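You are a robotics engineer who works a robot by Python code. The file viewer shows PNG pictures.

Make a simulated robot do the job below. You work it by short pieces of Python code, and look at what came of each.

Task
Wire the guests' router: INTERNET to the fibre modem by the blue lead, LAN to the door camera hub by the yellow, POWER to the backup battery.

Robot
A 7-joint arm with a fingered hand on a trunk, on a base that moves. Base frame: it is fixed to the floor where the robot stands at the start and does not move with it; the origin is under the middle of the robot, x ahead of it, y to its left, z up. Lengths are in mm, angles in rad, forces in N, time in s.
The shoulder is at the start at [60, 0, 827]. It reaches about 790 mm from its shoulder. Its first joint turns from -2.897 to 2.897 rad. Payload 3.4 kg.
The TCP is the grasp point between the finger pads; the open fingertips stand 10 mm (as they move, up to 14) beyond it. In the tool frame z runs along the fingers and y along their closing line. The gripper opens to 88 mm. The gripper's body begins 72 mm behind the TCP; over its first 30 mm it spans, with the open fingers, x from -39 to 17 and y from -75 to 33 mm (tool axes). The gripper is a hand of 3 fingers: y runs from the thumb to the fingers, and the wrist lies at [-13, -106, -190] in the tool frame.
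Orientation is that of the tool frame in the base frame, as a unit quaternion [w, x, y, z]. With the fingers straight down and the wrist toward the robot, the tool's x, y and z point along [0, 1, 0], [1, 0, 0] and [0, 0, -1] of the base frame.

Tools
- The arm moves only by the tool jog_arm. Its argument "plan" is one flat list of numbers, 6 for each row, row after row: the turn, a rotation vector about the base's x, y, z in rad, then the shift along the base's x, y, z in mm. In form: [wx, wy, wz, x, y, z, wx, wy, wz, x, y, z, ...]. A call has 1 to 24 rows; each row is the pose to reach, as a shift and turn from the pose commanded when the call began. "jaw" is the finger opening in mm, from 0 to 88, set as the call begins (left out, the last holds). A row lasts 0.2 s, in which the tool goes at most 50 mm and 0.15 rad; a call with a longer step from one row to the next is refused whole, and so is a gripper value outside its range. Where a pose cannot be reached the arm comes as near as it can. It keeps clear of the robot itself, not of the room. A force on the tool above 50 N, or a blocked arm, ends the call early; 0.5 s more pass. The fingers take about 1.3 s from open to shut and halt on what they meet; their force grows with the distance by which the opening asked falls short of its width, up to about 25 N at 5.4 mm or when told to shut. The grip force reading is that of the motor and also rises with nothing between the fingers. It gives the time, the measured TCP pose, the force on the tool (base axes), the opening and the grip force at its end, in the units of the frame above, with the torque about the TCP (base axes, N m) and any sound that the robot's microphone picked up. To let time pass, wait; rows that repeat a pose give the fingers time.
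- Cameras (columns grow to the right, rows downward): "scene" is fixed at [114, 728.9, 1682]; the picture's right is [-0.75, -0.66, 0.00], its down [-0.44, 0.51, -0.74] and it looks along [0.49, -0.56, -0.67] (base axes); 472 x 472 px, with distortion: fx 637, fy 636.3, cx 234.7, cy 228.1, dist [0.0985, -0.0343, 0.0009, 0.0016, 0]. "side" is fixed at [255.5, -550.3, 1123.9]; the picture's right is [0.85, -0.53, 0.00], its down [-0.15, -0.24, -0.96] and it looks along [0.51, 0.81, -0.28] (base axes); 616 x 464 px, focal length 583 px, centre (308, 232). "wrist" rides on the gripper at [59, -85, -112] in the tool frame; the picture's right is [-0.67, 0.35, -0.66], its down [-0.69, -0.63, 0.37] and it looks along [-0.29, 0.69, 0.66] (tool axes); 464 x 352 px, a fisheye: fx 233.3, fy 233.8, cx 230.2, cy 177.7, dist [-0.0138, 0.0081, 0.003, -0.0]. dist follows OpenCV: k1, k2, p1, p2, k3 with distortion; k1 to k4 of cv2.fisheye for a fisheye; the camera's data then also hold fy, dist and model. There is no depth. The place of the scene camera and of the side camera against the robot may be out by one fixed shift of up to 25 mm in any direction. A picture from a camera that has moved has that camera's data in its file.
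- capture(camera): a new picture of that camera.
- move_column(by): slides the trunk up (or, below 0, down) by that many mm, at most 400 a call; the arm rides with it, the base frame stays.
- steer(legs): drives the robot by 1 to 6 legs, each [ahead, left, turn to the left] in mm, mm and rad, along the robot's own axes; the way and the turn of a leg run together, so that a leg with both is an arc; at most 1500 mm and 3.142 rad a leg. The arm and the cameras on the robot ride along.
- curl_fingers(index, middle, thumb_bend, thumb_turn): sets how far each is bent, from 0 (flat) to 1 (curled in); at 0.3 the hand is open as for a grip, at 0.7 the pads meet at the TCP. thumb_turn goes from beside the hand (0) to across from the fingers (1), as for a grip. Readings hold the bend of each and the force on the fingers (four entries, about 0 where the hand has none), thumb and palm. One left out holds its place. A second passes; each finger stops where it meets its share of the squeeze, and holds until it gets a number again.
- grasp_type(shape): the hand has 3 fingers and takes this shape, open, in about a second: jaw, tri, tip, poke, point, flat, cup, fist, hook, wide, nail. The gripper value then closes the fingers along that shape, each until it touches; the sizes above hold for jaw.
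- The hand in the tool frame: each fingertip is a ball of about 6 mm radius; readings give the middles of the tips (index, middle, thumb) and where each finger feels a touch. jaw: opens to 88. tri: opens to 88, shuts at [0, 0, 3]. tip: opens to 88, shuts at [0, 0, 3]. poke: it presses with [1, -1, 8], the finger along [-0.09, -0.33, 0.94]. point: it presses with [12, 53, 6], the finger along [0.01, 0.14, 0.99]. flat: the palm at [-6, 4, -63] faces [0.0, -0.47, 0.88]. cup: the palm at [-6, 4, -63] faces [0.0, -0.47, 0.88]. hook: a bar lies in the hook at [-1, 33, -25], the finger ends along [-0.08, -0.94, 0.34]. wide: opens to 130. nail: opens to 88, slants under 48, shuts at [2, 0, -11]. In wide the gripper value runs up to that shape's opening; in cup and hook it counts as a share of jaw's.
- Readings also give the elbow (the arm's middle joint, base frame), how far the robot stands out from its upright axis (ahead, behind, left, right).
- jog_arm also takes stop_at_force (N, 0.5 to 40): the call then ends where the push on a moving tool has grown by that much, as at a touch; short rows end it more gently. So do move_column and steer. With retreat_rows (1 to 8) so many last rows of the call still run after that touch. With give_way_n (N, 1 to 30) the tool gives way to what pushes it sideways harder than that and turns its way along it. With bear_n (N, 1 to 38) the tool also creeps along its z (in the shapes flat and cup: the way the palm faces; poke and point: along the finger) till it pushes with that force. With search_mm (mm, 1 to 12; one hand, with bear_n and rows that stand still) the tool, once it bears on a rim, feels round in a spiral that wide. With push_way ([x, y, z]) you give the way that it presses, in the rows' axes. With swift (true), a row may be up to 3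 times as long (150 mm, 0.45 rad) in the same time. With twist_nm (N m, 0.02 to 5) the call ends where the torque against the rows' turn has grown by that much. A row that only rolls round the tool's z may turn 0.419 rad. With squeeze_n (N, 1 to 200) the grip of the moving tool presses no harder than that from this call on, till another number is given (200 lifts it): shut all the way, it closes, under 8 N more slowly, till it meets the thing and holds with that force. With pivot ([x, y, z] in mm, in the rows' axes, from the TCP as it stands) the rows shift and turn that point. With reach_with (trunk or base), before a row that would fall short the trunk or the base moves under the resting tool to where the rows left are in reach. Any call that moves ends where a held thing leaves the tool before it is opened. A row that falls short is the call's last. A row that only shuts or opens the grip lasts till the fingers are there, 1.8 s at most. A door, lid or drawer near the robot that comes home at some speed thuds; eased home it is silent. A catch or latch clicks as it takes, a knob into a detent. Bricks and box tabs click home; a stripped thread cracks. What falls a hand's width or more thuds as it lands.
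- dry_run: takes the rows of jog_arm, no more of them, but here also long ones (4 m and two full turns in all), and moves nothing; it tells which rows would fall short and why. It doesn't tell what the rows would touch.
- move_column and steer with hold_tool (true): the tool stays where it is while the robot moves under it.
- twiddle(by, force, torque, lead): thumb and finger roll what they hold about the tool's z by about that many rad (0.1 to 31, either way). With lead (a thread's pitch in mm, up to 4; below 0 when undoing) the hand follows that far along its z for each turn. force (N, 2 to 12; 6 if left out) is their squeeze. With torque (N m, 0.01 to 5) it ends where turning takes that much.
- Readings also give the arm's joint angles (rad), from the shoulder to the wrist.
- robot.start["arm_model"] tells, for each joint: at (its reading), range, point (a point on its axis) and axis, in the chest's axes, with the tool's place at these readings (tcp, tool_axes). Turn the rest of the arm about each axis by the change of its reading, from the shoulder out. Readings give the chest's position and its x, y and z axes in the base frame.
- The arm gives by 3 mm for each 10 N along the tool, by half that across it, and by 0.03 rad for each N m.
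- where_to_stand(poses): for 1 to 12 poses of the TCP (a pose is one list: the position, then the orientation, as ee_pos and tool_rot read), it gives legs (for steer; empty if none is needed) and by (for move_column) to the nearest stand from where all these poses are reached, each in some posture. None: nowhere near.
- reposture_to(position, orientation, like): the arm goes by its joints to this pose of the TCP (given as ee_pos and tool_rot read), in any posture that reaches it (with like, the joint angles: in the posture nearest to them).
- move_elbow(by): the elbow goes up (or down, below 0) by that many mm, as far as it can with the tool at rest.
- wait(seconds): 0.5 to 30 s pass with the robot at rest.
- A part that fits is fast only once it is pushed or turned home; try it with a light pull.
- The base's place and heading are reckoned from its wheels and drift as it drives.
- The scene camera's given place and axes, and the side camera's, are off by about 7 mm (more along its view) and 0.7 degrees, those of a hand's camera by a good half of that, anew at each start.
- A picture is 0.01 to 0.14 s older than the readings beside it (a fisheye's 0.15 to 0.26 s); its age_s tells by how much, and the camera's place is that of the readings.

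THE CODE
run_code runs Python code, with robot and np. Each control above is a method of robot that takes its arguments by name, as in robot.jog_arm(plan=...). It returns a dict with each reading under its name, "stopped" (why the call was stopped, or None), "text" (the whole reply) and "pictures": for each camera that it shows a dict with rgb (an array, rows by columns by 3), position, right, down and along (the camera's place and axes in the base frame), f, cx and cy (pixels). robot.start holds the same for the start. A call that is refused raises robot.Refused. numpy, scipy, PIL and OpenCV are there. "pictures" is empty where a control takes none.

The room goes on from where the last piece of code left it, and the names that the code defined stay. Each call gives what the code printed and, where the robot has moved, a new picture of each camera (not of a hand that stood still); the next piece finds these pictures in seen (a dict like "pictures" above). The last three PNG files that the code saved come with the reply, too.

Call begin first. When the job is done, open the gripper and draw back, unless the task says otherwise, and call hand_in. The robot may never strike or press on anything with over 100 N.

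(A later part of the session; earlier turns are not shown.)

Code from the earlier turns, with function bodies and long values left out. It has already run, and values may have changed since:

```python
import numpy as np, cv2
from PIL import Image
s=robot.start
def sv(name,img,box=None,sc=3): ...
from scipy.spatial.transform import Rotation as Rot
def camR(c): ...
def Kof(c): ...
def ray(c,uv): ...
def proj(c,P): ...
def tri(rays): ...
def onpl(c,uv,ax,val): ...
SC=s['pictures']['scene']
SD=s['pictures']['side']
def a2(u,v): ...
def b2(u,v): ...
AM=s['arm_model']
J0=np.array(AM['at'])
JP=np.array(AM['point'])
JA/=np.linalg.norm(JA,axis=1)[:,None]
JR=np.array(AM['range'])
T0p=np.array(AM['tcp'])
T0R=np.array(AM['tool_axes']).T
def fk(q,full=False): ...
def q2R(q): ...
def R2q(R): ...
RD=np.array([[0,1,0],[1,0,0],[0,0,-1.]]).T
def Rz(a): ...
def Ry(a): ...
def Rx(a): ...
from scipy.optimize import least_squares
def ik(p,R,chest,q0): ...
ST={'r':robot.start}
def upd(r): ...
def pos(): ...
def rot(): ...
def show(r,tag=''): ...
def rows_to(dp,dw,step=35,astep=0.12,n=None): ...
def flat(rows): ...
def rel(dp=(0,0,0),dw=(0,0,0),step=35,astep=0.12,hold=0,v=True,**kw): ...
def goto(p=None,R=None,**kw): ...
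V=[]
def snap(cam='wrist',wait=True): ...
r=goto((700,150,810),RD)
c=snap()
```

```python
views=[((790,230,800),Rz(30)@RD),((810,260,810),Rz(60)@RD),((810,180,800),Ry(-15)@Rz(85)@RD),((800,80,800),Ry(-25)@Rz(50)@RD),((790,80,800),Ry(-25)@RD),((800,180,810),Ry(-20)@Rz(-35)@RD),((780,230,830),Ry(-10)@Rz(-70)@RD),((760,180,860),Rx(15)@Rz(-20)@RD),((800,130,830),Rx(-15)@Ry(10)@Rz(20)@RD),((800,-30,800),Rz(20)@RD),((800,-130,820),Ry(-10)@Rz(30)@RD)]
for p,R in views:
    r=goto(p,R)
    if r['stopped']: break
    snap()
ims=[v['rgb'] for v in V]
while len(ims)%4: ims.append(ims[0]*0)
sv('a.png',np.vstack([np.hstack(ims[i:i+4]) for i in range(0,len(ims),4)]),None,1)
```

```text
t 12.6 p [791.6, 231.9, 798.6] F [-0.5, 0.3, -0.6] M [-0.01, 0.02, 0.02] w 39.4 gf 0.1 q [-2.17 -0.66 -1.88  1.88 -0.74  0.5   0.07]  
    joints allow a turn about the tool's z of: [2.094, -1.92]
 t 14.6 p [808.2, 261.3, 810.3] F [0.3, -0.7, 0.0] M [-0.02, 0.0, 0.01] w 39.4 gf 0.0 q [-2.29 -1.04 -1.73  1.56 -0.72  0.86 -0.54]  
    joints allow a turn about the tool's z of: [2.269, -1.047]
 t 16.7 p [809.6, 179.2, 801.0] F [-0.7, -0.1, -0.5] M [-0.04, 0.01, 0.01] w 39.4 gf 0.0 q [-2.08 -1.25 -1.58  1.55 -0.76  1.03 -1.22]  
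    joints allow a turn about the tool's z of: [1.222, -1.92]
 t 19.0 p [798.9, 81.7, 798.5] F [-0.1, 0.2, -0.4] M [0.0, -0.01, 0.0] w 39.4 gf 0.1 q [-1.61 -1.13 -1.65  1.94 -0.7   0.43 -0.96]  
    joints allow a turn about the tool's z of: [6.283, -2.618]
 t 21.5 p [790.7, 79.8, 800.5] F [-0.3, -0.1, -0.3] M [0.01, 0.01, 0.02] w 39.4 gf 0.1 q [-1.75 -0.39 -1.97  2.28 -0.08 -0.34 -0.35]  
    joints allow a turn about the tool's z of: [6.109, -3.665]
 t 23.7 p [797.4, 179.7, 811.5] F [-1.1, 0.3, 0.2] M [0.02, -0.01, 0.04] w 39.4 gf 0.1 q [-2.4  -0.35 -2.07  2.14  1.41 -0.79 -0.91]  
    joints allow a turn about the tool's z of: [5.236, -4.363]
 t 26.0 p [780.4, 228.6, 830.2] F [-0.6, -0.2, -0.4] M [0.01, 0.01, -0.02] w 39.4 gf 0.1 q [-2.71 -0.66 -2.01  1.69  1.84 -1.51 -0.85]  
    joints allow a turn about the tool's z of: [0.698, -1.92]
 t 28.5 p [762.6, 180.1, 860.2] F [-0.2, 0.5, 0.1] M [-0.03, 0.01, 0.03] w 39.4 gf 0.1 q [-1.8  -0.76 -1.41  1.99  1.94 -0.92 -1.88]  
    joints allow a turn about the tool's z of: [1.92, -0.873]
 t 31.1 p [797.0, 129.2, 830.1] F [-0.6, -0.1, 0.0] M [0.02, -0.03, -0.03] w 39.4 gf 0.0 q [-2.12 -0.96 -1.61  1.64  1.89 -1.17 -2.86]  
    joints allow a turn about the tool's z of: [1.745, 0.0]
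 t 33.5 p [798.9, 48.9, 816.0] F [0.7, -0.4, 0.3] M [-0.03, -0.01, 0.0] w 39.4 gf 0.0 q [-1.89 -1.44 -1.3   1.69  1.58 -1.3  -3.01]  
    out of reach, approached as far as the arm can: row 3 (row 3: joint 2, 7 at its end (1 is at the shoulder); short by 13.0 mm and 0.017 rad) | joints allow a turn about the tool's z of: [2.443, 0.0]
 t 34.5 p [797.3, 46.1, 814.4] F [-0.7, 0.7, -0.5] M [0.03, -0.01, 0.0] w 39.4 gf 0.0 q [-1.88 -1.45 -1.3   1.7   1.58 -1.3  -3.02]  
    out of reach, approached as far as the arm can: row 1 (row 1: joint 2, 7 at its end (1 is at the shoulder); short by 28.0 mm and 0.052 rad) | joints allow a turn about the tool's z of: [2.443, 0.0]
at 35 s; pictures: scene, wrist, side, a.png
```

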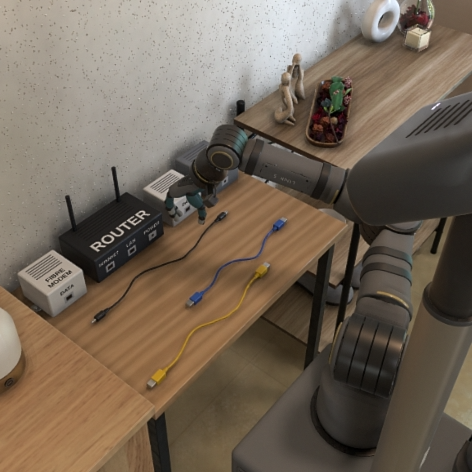

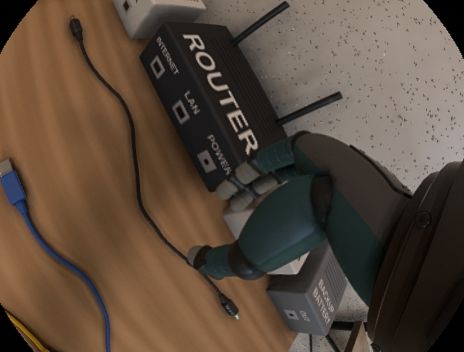

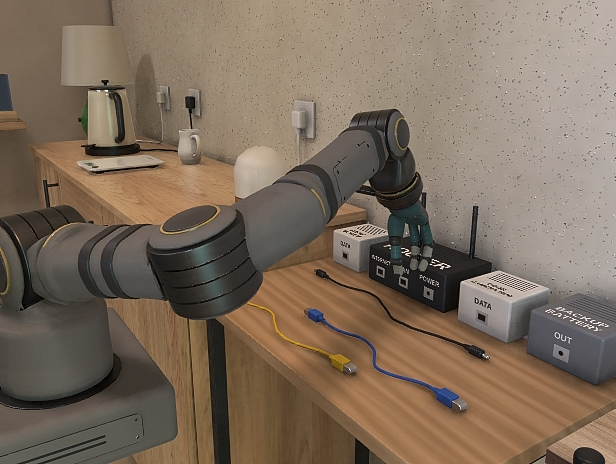

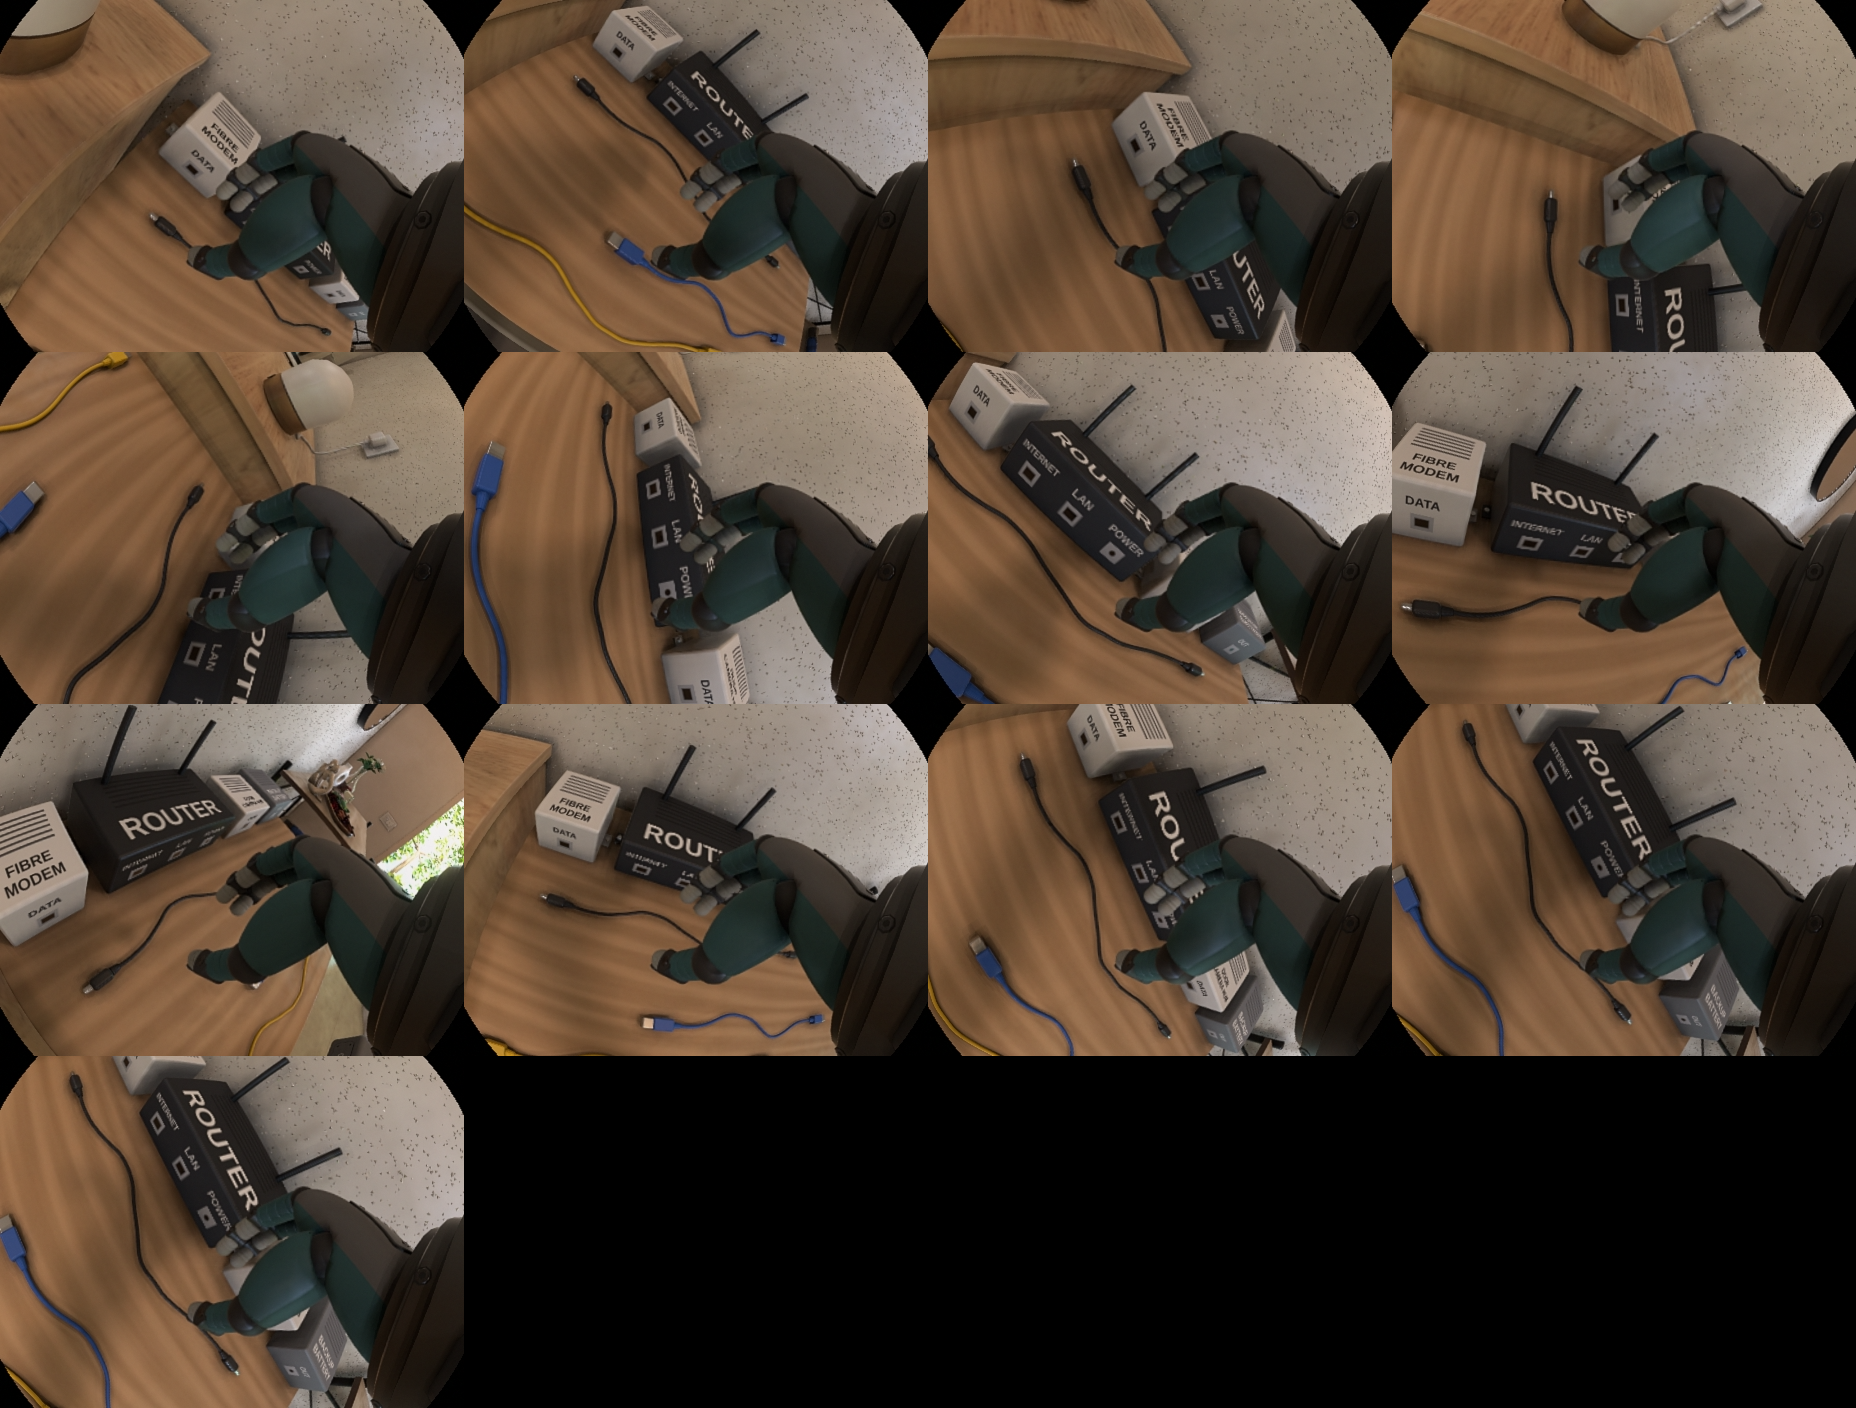

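```python
import time
t0=time.time()
CT0=np.mean([c['R'].T@(c['position']-c['p']) for c in V],0)
CR0=Rot.from_matrix([c['R'].T@camR(c) for c in V]).mean().as_matrix()
print(CT0,np.std([c['R'].T@(c['position']-c['p']) for c in V],0), [round(np.degrees(Rot.from_matrix(CR0.T@c['R'].T@camR(c)).magnitude()),2) for c in V])
mask=np.full((352,464),255,np.uint8)
cv2.fillPoly(mask,[np.array([(180,240),(210,235),(208,175),(245,145),(300,122),(350,135),(420,178),(464,150),(464,352),(355,352),(355,300),(325,255),(255,287),(190,282)])],0)
yy,xx=np.mgrid[:352,:464]; mask[np.hypot(xx-230,yy-178)>250]=0
sift=cv2.SIFT_create(nfeatures=2500,contrastThreshold=0.015,enable_precise_upscale=True)
def feats(c):
    g=cv2.cvtColor(np.asarray(c['rgb'],np.uint8),cv2.COLOR_RGB2GRAY)
    k,d=sift.detectAndCompute(g,mask)
    uv=np.array([x.pt for x in k]); n=cv2.fisheye.undistortPoints(uv.reshape(-1,1,2),Kof(c),np.array(c['dist'],float)).reshape(-1,2)
    b=np.c_[n,np.ones(len(n))];b/=np.linalg.norm(b,axis=1)[:,None]
    return uv,b,d
FE=[feats(c) for c in V]
print([len(f[0]) for f in FE])
bf=cv2.BFMatcher()
MT=[]
for i in range(len(V)):
  for j in range(i+1,len(V)):
    m=bf.knnMatch(FE[i][2],FE[j][2],k=2)
    m=[(a.queryIdx,a.trainIdx) for a,b in m if a.distance<0.75*b.distance]
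    if not m: continue
    m=np.array(m);di=FE[i][1][m[:,0]]@camR(V[i]).T;dj=FE[j][1][m[:,1]]@camR(V[j]).T
    t=V[j]['position']-V[i]['position']
    if np.linalg.norm(t)<20: continue
    n=np.cross(t,di);n/=np.linalg.norm(n,axis=1)[:,None]
    e=np.abs((n*dj).sum(1))
    ok=e<0.04
    for a,b in m[ok]: MT.append((i,a,j,b))
    if ok.sum()>8: print((i,j,int(ok.sum())),end='')
print(len(MT),time.time()-t0)
```

```text
[  58.79  -85.2  -112.34] [0.81 0.8  0.85] [np.float64(0.17), np.float64(0.13), np.float64(0.07), np.float64(0.13), np.float64(0.11), np.float64(0.11), np.float64(0.09), np.float64(0.06), np.float64(0.07), np.float64(0.15), np.float64(0.08), np.float64(0.11), np.float64(0.15)]
[276, 339, 298, 300, 275, 300, 443, 393, 601, 361, 340, 359, 420]
(0, 1, 9)(0, 2, 21)(0, 3, 10)(0, 7, 16)(0, 8, 9)(0, 9, 16)(1, 2, 21)(1, 3, 21)(1, 4, 23)(1, 5, 20)(1, 6, 44)(1, 7, 26)(1, 9, 30)(1, 10, 37)(1, 11, 16)(1, 12, 16)(2, 3, 29)(2, 6, 10)(2, 7, 24)(2, 8, 9)(2, 9, 23)(3, 4, 23)(3, 7, 28)(3, 9, 29)(3, 10, 26)(3, 11, 11)(3, 12, 18)(4, 5, 13)(4, 6, 18)(4, 11, 34)(4, 12, 35)(5, 6, 29)(5, 7, 10)(5, 11, 12)(5, 12, 12)(6, 7, 14)(6, 9, 11)(6, 10, 20)(6, 11, 38)(6, 12, 36)(7, 8, 24)(7, 9, 46)(7, 10, 28)(7, 11, 19)(7, 12, 16)(8, 9, 29)(8, 10, 19)(9, 10, 38)(9, 11, 16)(9, 12, 12)(10, 11, 28)(10, 12, 33)1258 1.105999231338501
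at 35 s; pictures: none, as the robot has not moved
```

```python
def build_tracks(MT):
    par={}
    def fnd(x):
        while par.setdefault(x,x)!=x: par[x]=par[par[x]];x=par[x]
        return x
    for i,a,j,b in MT:
        ka=(i,)+tuple(np.round(FE[i][0][a],1));kb=(j,)+tuple(np.round(FE[j][0][b],1))
        BE[ka]=FE[i][1][a];BE[kb]=FE[j][1][b]
        par[fnd(ka)]=fnd(kb)
    T={}
    for x in list(par): T.setdefault(fnd(x),[]).append(x)
    return [t for t in T.values() if len(set(x[0] for x in t))==len(t)]
BE={}
TR=build_tracks(MT)
def solve_pts(O,D,idx,n):
    M=np.eye(3)[None]-D[:,:,None]*D[:,None,:]
    A=np.zeros((n,3,3));b=np.zeros((n,3));np.add.at(A,idx,M);np.add.at(b,idx,(M@O[:,:,None])[:,:,0])
    return np.linalg.solve(A+1e-9*np.eye(3),b[:,:,None])[:,:,0]
def run_ba(TR,src='cam',sp=0.5,sr=0.002,x0=None):
    nv=len(V)
    vi=np.array([x[0] for t in TR for x in t]);ti=np.array([k for k,t in enumerate(TR) for x in t]);B=np.array([BE[x] for t in TR for x in t])
    if src=='cam':
        Rs=np.array([camR(c)@CR0.T for c in V]);ps=np.array([c['position']-R@CT0 for c,R in zip(V,Rs)])
    else:
        Rs=np.array([c['R'] for c in V]);ps=np.array([c['p'] for c in V])
    def cams(x):
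        ct=CT0+x[:3];cr=CR0@Rot.from_rotvec(x[3:6]/200).as_matrix();d=x[6:].reshape(nv,6)
        R=Rot.from_rotvec(d[:,3:]/200).as_matrix()@Rs;p=ps+d[:,:3]
        return p+R@ct,R@cr
    def geo(x):
        o,R=cams(x);O=o[vi];D=(R[vi]@B[:,:,None])[:,:,0]
        P=solve_pts(O,D,ti,len(TR));U=P[ti]-O;U/=np.linalg.norm(U,axis=1)[:,None]
        return (U-D)*233,P
    def f(x):
        e,_=geo(x);d=x[6:].reshape(nv,6);e=e/0.35
        n=np.linalg.norm(e,axis=1,keepdims=True)+1e-9
        e=e*np.sqrt(4*np.log1p(n*n/4))/n
        return np.r_[e.ravel(),(d[:,:3]/sp).ravel(),(d[:,3:]/200/sr).ravel(),x[:3]/5,x[3:6]/200/0.01]
    r=least_squares(f,np.zeros(6+6*nv) if x0 is None else x0,max_nfev=25,diff_step=None)
    e,P=geo(r.x);en=np.linalg.norm(e,axis=1);worst=np.zeros(len(TR));np.maximum.at(worst,ti,en)
    cov=np.linalg.inv(r.jac.T@r.jac)
    return r.x,en,worst,P,cams(r.x),np.sqrt(np.diag(cov))[:6],r.cost
x,en,worst,P,cm,sd,cost=run_ba(TR)
print(len(TR),x[:6],np.median(en),sd)
TR2=[t for t,w in zip(TR,worst) if w<1.2]
for src in ('ee','cam'):
    x,en,worst,P,cm,sd,cost=run_ba(TR2,src,x0=x)
    print(src,len(TR2),x[:6],np.median(en),sd,cost);print(x[6:].reshape(-1,6))
```

```text
322 [-2.97  3.61  0.79 -0.47  0.71  0.7 ] 0.3367153840549532 [0.35 0.38 0.73 0.29 0.28 0.3 ]
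ee 239 [-3.33  3.97 -0.65 -0.47  0.37  0.42] 0.19122924061039262 [0.35 0.39 0.74 0.29 0.29 0.31] 268.4708798279528
[[-0.29 -0.41 -0.46 -0.02  0.08  0.14]
 [-0.35  0.59 -0.21  0.14  0.1   0.3 ]
 [-0.63  0.29  0.75  0.19  0.13  0.15]
 [-0.32 -0.04 -0.39 -0.02 -0.24  0.11]
 [-0.12 -0.42 -0.64 -0.03  0.01  0.02]
 [ 0.9   0.19  0.24  0.03 -0.17 -0.27]
 [-0.75 -0.78  0.51 -0.04  0.33 -0.42]
 [ 0.36 -0.62  0.16 -0.03 -0.15 -0.02]
 [ 0.03  0.25 -0.49  0.26  0.26 -0.22]
 [-0.14  0.43 -0.01 -0.31 -0.45  0.17]
 [ 1.65  0.25  0.25  0.14 -0.37 -0.14]
 [-0.74  0.24 -0.52  0.14  0.3   0.27]
 [ 0.4   0.03  0.79  0.23  0.16 -0.28]]
cam 239 [-3.04  3.79  0.51 -0.62  0.6   0.79] 0.19189185677008874 [0.35 0.39 0.74 0.29 0.29 0.31] 260.2125126284027
[[-0.24 -0.33 -1.07  0.14  0.36 -0.15]
 [-0.08  0.69 -0.02  0.04 -0.1   0.26]
 [-0.59 -1.03 -0.49 -0.14  0.1   0.  ]
 [ 0.37  0.29  0.91  0.23 -0.29 -0.18]
 [-0.67  0.58  0.2   0.08  0.02  0.2 ]
 [ 0.11 -0.15 -0.03 -0.19 -0.17  0.08]
 [-0.01  0.2  -0.19  0.11  0.5  -0.17]
 [ 0.84  0.67  0.1   0.   -0.17  0.19]
 [-0.37 -0.05 -0.15  0.11  0.13 -0.36]
 [ 0.27 -0.2  -0.05 -0.21 -0.24  0.1 ]
 [ 0.42  0.28 -0.01  0.13 -0.23  0.03]
 [-0.14 -0.33  0.25  0.26 -0.04 -0.08]
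 [ 0.08 -0.62  0.54 -0.09  0.2  -0.02]]
at 35 s; pictures: none, as the robot has not moved
```

```python
def avgpose(c):
    Rc=camR(c)@CR0.T;pc=c['position']-Rc@CT0
    return (pc+c['p'])/2,Rot.from_matrix([Rc,c['R']]).mean().as_matrix()
for c in V: c['p0'],c['R0']=c['p'],c['R']
for c in V: c['p'],c['R']=avgpose(c)
x,en,worst,P,cm,sd,cost=run_ba(TR2,'ee',sp=0.4,sr=0.0012,x0=x)
print(x[:6],sd,cost);print(x[6:].reshape(-1,6).std(0))
CT=CT0+x[:3];CR=CR0@Rot.from_rotvec(x[3:6]/200).as_matrix()
def mk(c,o,R):
    d=dict(c);d['position']=o;d['right'],d['down'],d['along']=R.T;return d
W=[mk(c,o,R) for c,o,R in zip(V,*cm)]
MAPP=P.copy();MAPT=TR2
def cal(c):
    p,R=avgpose(c);d=mk(c,p+R@CT,R@CR);d['p']=p;d['R']=R;return d
TC=mk(V[0],CT,CR)
def up(img,sc): return cv2.resize(np.asarray(img,np.uint8),None,fx=sc,fy=sc,interpolation=cv2.INTER_CUBIC)
def crop(c,box,sc,pts=(),lines=(),col=(255,0,0)):
    im=up(np.asarray(c['rgb'])[box[1]:box[3],box[0]:box[2]],sc).copy()
    f=lambda P:((proj(c,P).reshape(-1,2)-box[:2]+.5)*sc-.5)
    for P in pts:
        u=f(P)[0];cv2.drawMarker(im,(int(round(u[0])),int(round(u[1]))),col,cv2.MARKER_CROSS,8,1)
    for L in lines:
        cv2.polylines(im,[np.round(f(L)*16).astype(np.int32)],False,col,1,cv2.LINE_AA,4)
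    return im
def circ(c,P,r):
    P=np.array(P,float);d=P-c['position'];d/=np.linalg.norm(d);a=np.cross(d,[0.3,0.5,0.8]);a/=np.linalg.norm(a);b=np.cross(d,a)
    t=np.linspace(0,2*np.pi,30);return P+r*(np.outer(np.cos(t),a)+np.outer(np.sin(t),b))
tips=ST['r']['fingertips'];print(tips)
Image.fromarray(crop(TC,(170,150,300,290),7,tips,[circ(TC,t,6) for t in tips])).save('a.png')
def rect(c,o,u,v,ur,vr,sc=8):
    a=np.arange(ur[0],ur[1],1/sc);b=np.arange(vr[0],vr[1],1/sc);A,B=np.meshgrid(a,b)
    P=np.array(o)+A[...,None]*np.array(u)+B[...,None]*np.array(v)
    uv=proj(c,P.reshape(-1,3)).reshape(A.shape+(2,)).astype(np.float32)
    return cv2.remap(np.asarray(c['rgb'],np.uint8),uv[...,0],uv[...,1],cv2.INTER_CUBIC)
sel=(P[:,0]<910)&(P[:,0]>870)&(P[:,2]<800)
print(P[sel][np.argsort(P[sel][:,1])])
wall=P[(P[:,0]>1000)&(P[:,0]<1060)];print(len(wall),np.linalg.lstsq(np.c_[np.ones(len(wall)),wall[:,1],wall[:,2]-900],wall[:,0],rcond=None)[0])
```

```text
[-3.15  3.93 -0.16 -0.6   0.5   0.6 ] [0.29 0.31 0.6  0.22 0.23 0.24] 262.75913051733744
[0.44 0.27 0.3  0.08 0.13 0.11]
[[4.6, 25.4, 4.6], [-9.3, 27.2, 4.0], [-0.1, -27.5, 2.0]]
[[ 880.95 -193.97  726.75]
 [ 880.74 -162.57  750.13]
 [ 895.96 -158.9   771.41]
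 [ 880.79 -157.95  744.78]
 [ 880.26 -153.08  767.37]
 [ 880.31 -151.77  740.4 ]
 [ 902.3  -146.34  791.3 ]
 [ 899.26 -137.85  730.64]
 [ 906.77 -134.53  786.52]
 [ 884.15 -131.84  722.54]
 [ 901.46 -127.2   784.03]
 [ 882.53 -120.73  791.35]
 [ 882.56 -112.26  783.33]
 [ 880.61 -110.    712.48]
 [ 880.09 -109.59  733.23]
 [ 885.47  -68.29  780.73]
 [ 888.58  -40.5   770.65]
 [ 875.07   61.43  731.38]
 [ 875.29   74.54  738.72]
 [ 874.99   81.18  761.85]
 [ 874.67   81.49  744.81]
 [ 875.28   88.34  749.18]
 [ 874.1    97.92  763.71]
 [ 874.03  101.97  765.83]
 [ 909.58  111.56  786.58]
 [ 889.73  112.65  787.87]
 [ 908.54  115.31  790.76]
 [ 904.59  118.79  785.29]
 [ 901.51  119.79  785.19]
 [ 905.33  123.11  786.54]
 [ 889.41  126.8   789.47]
 [ 907.41  127.97  786.78]
 [ 874.24  128.01  766.03]
 [ 906.05  128.73  788.11]
 [ 890.3   128.84  788.28]
 [ 900.11  130.87  790.42]
 [ 909.19  131.3   783.5 ]
 [ 873.92  132.54  743.07]
 [ 875.61  133.12  737.75]
 [ 873.54  133.18  751.  ]
 [ 872.43  133.69  767.66]
 [ 903.72  134.73  784.32]
 [ 909.45  135.34  787.51]
 [ 873.64  135.57  769.43]
 [ 874.2   136.86  754.8 ]
 [ 873.68  138.24  767.74]
 [ 871.16  141.76  760.37]
 [ 872.31  142.03  764.07]
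 [ 873.64  142.32  769.79]
 [ 909.55  143.63  785.27]
 [ 902.2   143.79  780.24]
 [ 892.13  144.64  788.78]
 [ 894.64  147.42  788.46]
 [ 873.09  149.53  750.95]
 [ 874.32  149.92  765.47]
 [ 873.17  150.03  739.66]
 [ 873.13  150.04  739.84]
 [ 873.61  152.45  768.55]
 [ 894.5   153.2   787.72]
 [ 872.75  154.67  748.15]
 [ 909.27  159.05  785.84]
 [ 908.91  159.68  785.61]
 [ 898.06  168.24  787.22]
 [ 894.91  168.72  785.42]
 [ 892.99  174.54  783.44]
 [ 907.28  185.85  784.1 ]
 [ 896.56  186.72  784.47]
 [ 904.18  191.14  787.42]
 [ 906.55  191.3   787.29]
 [ 896.33  192.95  786.21]
 [ 888.65  195.93  786.94]
 [ 903.36  196.02  787.15]
 [ 872.96  198.43  750.54]
 [ 871.64  199.73  758.98]
 [ 896.7   200.44  786.39]
 [ 902.35  201.22  787.22]
 [ 879.    201.57  752.03]
 [ 895.62  205.52  788.  ]
 [ 889.04  211.26  787.18]
 [ 909.03  213.52  782.  ]
 [ 893.04  215.59  786.38]
 [ 871.17  223.43  767.71]
 [ 874.54  225.48  728.71]
 [ 870.43  259.67  773.91]
 [ 882.22  263.62  722.43]
 [ 878.94  264.54  780.62]
 [ 871.57  266.92  726.89]
 [ 902.1   274.8   784.04]
 [ 896.74  275.12  786.47]
 [ 870.31  275.96  750.95]
 [ 886.9   283.07  786.43]
 [ 886.87  289.6   786.5 ]
 [ 890.37  292.23  787.35]
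 [ 898.88  292.92  786.66]
 [ 897.26  296.29  786.79]
 [ 870.18  296.55  751.21]
 [ 878.82  297.32  789.46]
 [ 893.12  306.04  784.92]
 [ 884.46  306.36  785.96]
 [ 887.86  310.18  787.92]
 [ 882.34  316.44  787.53]
 [ 885.6   330.6   786.38]
 [ 900.17  337.16  789.06]
 [ 870.96  346.5   776.44]
 [ 877.    356.35  734.01]
 [ 887.58  376.25  725.97]]
21 [1006.4    -0.01    0.01]
at 35 s; pictures: a.png
```

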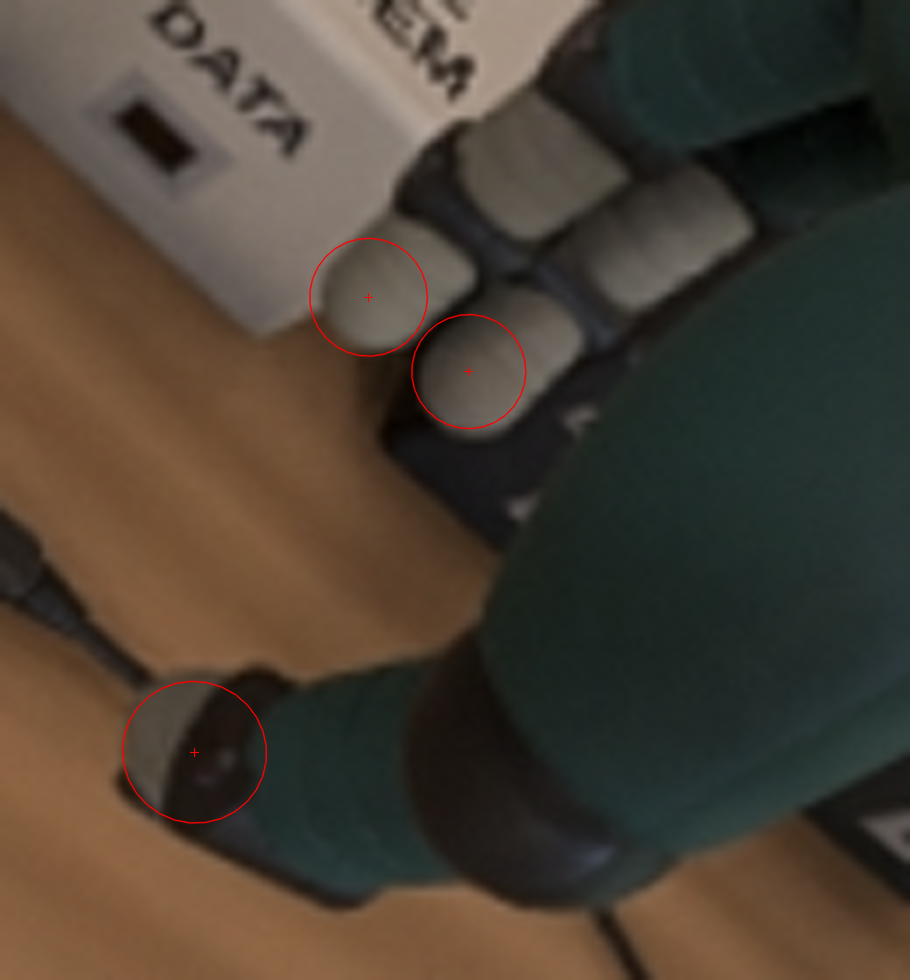

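```python
def fx(y): return 873.5-0.022*(y-140)
U=np.array([0.022,-1,0]);U/=np.linalg.norm(U)
def vis(c,P):
    u=proj(c,P);return 10<u[0]<454 and 10<u[1]<342 and mask[int(u[1]),int(u[0])]>0
guess={'modem':304,'inet':201,'lan':141,'pow':81,'hub':-30,'bat':-160}
rowsim=[]
for k,y in guess.items():
    P0=np.array([fx(y),y,746.])
    cs=[(i,c) for i,c in enumerate(W) if vis(c,P0)]
    cs.sort(key=lambda t:-(P0-t[1]['position'])[0]/np.linalg.norm(P0-t[1]['position'])**2.5)
    row=[]
    for i,c in cs[:6]:
        im=rect(c,P0,U,(0,0,-1),(-18,18),(-15,15),7).astype(float);im=np.clip(im*220/np.percentile(im,99),0,255).astype(np.uint8).copy()
        cv2.drawMarker(im,(126,105),(255,0,0),cv2.MARKER_CROSS,14,1);cv2.putText(im,f'{k} {i}',(3,14),0,.5,(0,255,0));row.append(im)
    while len(row)<6: row.append(np.zeros((210,252,3),np.uint8))
    rowsim.append(np.hstack(row))
Image.fromarray(np.vstack(rowsim)).save('a.png')
```

```text
at 35 s; pictures: a.png
```

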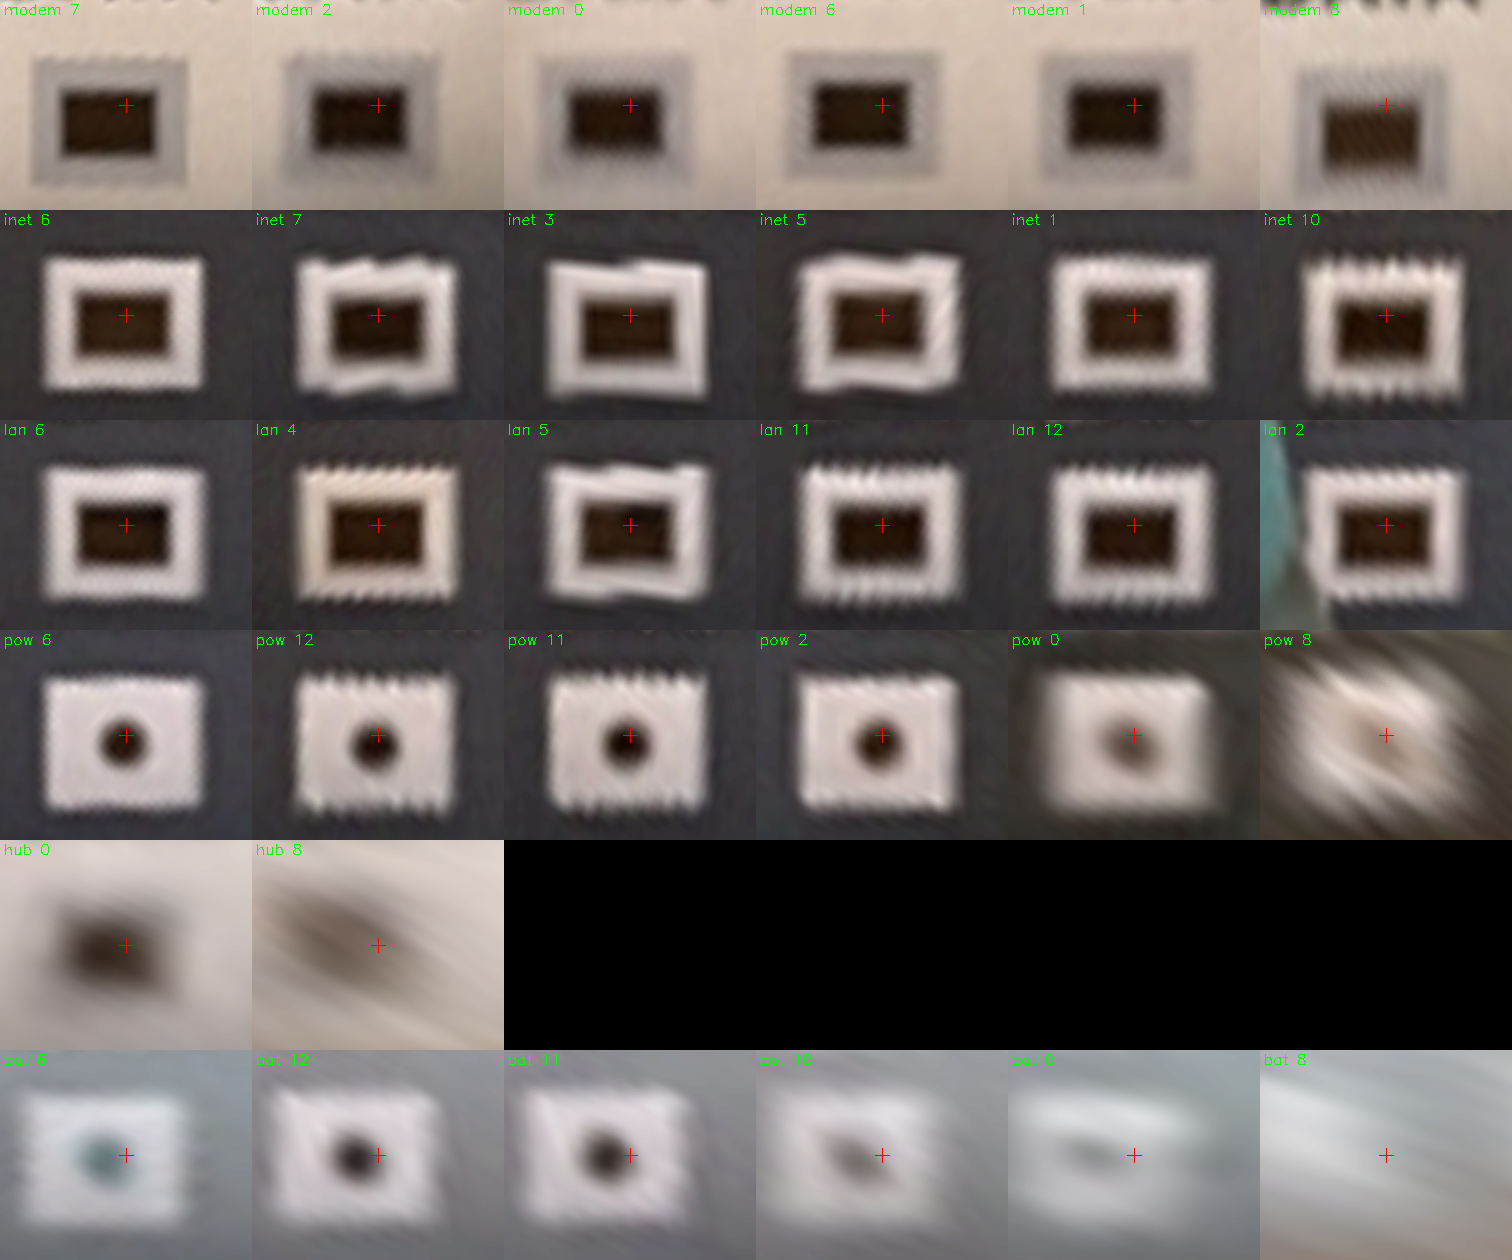

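```python
from scipy import ndimage as ndi
def port_ray(c,P0,round_=False):
    P=np.array(P0,float)
    for it in range(3):
        im=rect(c,P,U,(0,0,-1),(-9,9.01),(-7.5,7.51),4).astype(float).mean(2)
        lo=im.min();hi=np.percentile(im,80);w=np.clip((hi*0.75+lo*0.25-im)/((hi-lo)*0.5),0,1)
        lab,n=ndi.label(w>0.02);k=lab[np.unravel_index(np.argmin(ndi.gaussian_filter(im,4)+0.02*((np.indices(im.shape)[0]-30)**2+(np.indices(im.shape)[1]-36)**2)),im.shape)]
        w=w*(lab==k);cy,cx=ndi.center_of_mass(w);P=P+U*(cx/4-9)+np.array([0,0,-1])*(cy/4-7.5)
    d=P-c['position'];return c['position'],d/np.linalg.norm(d)
PORT={}
for k,y,ids in [('modem',306,[7,2,0,6,1,8,9]),('inet',201,[6,7,3,5,1,10,9,11,12]),('lan',141,[6,4,5,11,12,2,1,7]),('pow',81,[6,12,11,2]),('hub',-28,[5,0,10]),('bat',-157,[6,12,11,10])]:
    P0=np.array([fx(y),y,744.5]);rs=[port_ray(W[i],P0) for i in ids];PORT[k],e=tri(rs);print(k,PORT[k],e,round(fx(y),1))
ims=[]
for P0,ids in [((692,140,734),[1,10,5,9]),((801,287,734),[0,2,3,7])]:
    row=[]
    for i in ids:
        im=rect(W[i],P0,(0,-1,0),(-1,0,0),(-35,35),(-25,25),6).copy();cv2.drawMarker(im,(210,150),(255,0,0),cv2.MARKER_CROSS,14,1);row.append(im)
    ims.append(np.hstack(row))
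Image.fromarray(np.vstack(ims)).save('a.png')
```

```text
modem [868.59 306.28 744.96] [0.2, 0.1, 0.2, 0.3, 0.1, 0.3, 0.1] 869.8
inet [871.58 201.4  744.73] [0.2, 0.1, 0.2, 0.2, 0.2, 0.2, 0.1, 0.2, 0.2] 872.2
lan [873.3  141.43 744.67] [0.1, 0.1, 0.2, 0.1, 0.2, 0.1, 0.2, 0.1] 873.5
pow [874.59  81.51 744.7 ] [0.1, 0.2, 0.1, 0.1] 874.8
hub [877.48 -28.   744.32] [0.9, 0.2, 1.0] 877.2
bat [ 880.82 -158.09  744.28] [0.1, 0.1, 0.2, 0.4] 880.0
at 35 s; pictures: a.png
```

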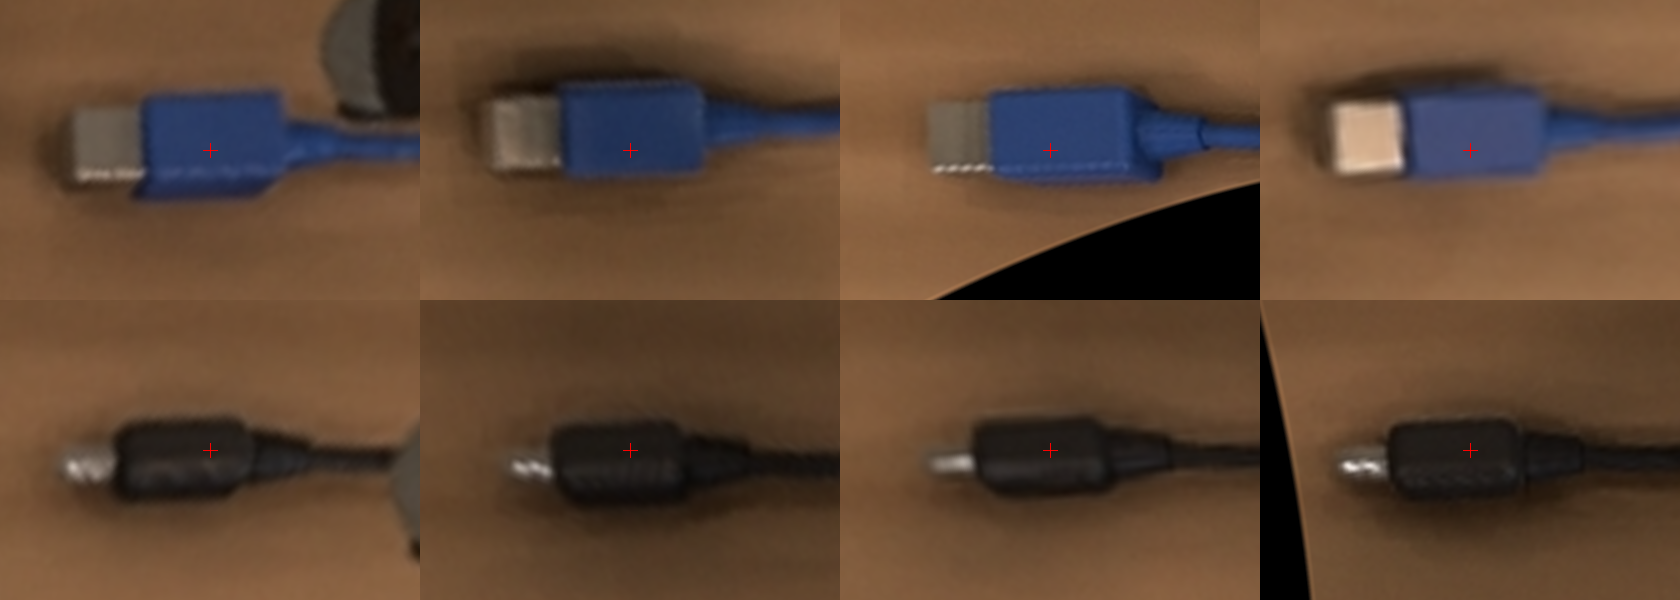

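```python
def chest(): return np.array(ST['r']['chest position']),np.array(ST['r']['chest axes']).T
def ikc(p,R,q0,ch=None,wq=0.5):
    cp,cR=chest()
    if ch is not None: cp=np.array(ch,float);cR=np.eye(3)
    pl=cR.T@(np.array(p)-cp);Rl=cR.T@R
    def f(q):
        pp,RR,P=fk(q,True)
        return np.r_[pp-pl,200*Rot.from_matrix(RR@Rl.T).as_rotvec(),wq*(q-q0)]
    r=least_squares(f,np.clip(q0,JR[:,0]+.01,JR[:,1]-.01),bounds=(JR[:,0],JR[:,1]))
    return r.x,np.linalg.norm(r.fun[:6]),fk(r.x,True)[2]@cR.T+cp
TILT=12
def Rgrip(yaw,typ,tilt=None):
    # yaw: heading of the plug's head (deg); typ +1: tool +x to the head, -1: tool -x to the head
    t=TILT if tilt is None else tilt
    return Rz(yaw)@Ry(-t)@Rz(-90*typ)@RD
print(Rgrip(90,1)-Rx(12)@RD)
qn=np.array([0,0.4,0,1.8,0,0.6,0])
for n,p,R in [('bL',(695,141,732),Rgrip(90,1)),('mid',(780,230,760),Rgrip(45,1)),('modem',(855,306,748),Rgrip(1.4,1)),('bR',(740,70,732),Rgrip(-100,-1)),('mid',(800,130,760),Rgrip(-50,-1)),('inet',(855,201,748),Rgrip(1.4,-1)),('yL',(617,312,732),Rgrip(90,1)),('lan',(860,141,748),Rgrip(1.4,1)),('hub',(860,-28,748),Rgrip(1.4,-1)),('pow',(860,81,748),Rgrip(1.4,1)),('bat',(865,-158,748),Rgrip(1.4,-1))]:
    q,e,P=ikc(p,R,qn);print(n,q,round(e,1),P[3],P[5])
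print(ST['r']['joint angles'],ST['r']['elbow'])
```

```text
[[-0.  0.  0.]
 [ 0. -0.  0.]
 [ 0.  0.  0.]]
bL [ 0.16  0.11 -0.07  2.41  1.54  0.3  -1.58] 0.0 [ 384.27  135.37 1146.64] [588.96  89.09 915.06]
mid [-1.28  0.61 -1.13  2.    0.09  0.39  1.16] 0.0 [ 397.06  294.43 1095.98] [668.39 268.25 943.11]
modem [-0.73  1.08 -0.54  0.87 -0.2   1.37  2.11] 0.0 [514.48 298.67 988.32] [800.57 410.68 931.09]
bR [-0.66  0.33 -0.82  2.21 -0.09  0.06  0.15] 0.0 [ 422.39  193.56 1130.17] [640.32 115.03 920.38]
mid [ 0.92  0.52  0.87  1.91  0.    0.31 -0.99] 0.0 [ 434.54   46.5  1106.97] [701.4   82.56 948.35]
inet [ 0.51  0.95  0.69  1.19  0.14  1.02 -1.82] 0.0 [ 532.36   57.44 1022.38] [830.52  94.33 936.32]
yL [-0.14 -0.04  0.38  2.57 -1.62  0.16  2.18] 8.7 [ 341.31  162.64 1153.05] [521.05 266.43 919.39]
lan [-0.65  0.9  -0.73  1.32 -0.15  0.98  1.87] 0.0 [ 510.86  263.42 1033.59] [805.57 245.68 931.1 ]
hub [ 0.56  1.37  0.37  0.24  0.3   1.66 -2.1 ] 7.8 [552.33  20.7  912.12] [ 825.22 -129.66  936.45]
pow [-0.57  0.89 -0.78  1.38 -0.1   0.88  1.75] 0.0 [ 517.87  246.5  1036.96] [805.57 185.68 931.1 ]
bat [ 0.74  1.37  0.4   0.24  0.24  1.58 -2.27] 59.9 [526.9  -17.16 912.28] [ 769.48 -212.66  936.98]
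[-1.878, -1.447, -1.3, 1.695, 1.578, -1.295, -3.016] [433.7, -85.7, 934.4]
at 35 s; pictures: none, as the robot has not moved
```

```python
r=goto((720,140,930),RD)
Rg=Rgrip(90,1)
q,e,P=ikc((690,141,900),Rg,np.array([-0.9,0.4,-0.9,2.3,0.8,0.3,-0.6]));print(q,e,P[3])
r=upd(robot.reposture_to(position=[690,141,900],orientation=R2q(Rg),like=[float(a) for a in q]));show(r);print(r['elbow'])
r=goto((695,141,780),Rg,jaw=34);print(r['elbow'],r['fingertips'])
c=cal(snap())
im=rect(c,(695,141,734),(0,-1,0),(-1,0,0),(-40,40),(-30,30),10).copy();cv2.drawMarker(im,(400,300),(255,0,0),cv2.MARKER_CROSS,14,1);Image.fromarray(im).save('a.png')
```

```text
t 36.5 p [721.8, 141.1, 930.7] F [-0.2, -0.1, -0.7] M [-0.02, 0.02, 0.0] w 39.4 gf 0.1 q [-1.7  -1.04 -1.05  1.99  1.83 -1.3  -2.35]  
    joints allow a turn about the tool's z of: [2.094, -0.524]
[-0.41 -0.33 -0.54  2.18  0.16  0.63 -0.18] 0.0042129824185974645 [ 279.21  108.88 1149.3 ]
 t 39.2 p [688.6, 142.2, 898.7] F [0.7, -0.2, -0.1] M [-0.03, -0.05, -0.01] w 39.5 gf 0.0 q [-0.35 -0.32 -0.5   2.18  0.2   0.62 -0.22]  
[279.0, 115.7, 1151.5]
 t 40.6 p [697.0, 138.9, 780.3] F [-0.8, -0.2, 0.2] M [0.01, 0.04, 0.0] w 33.4 gf 0.0 q [-0.67 -0.03 -0.91  2.36  1.    0.34 -1.04]  
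    joints allow a turn about the tool's z of: [0.0, -3.491]
[347.0, 134.7, 1155.8] [[5.7, 22.8, 2.9], [-8.8, 22.7, 3.0], [-0.1, -23.0, 2.3]]
at 41 s; pictures: scene, wrist, side, a.png
```

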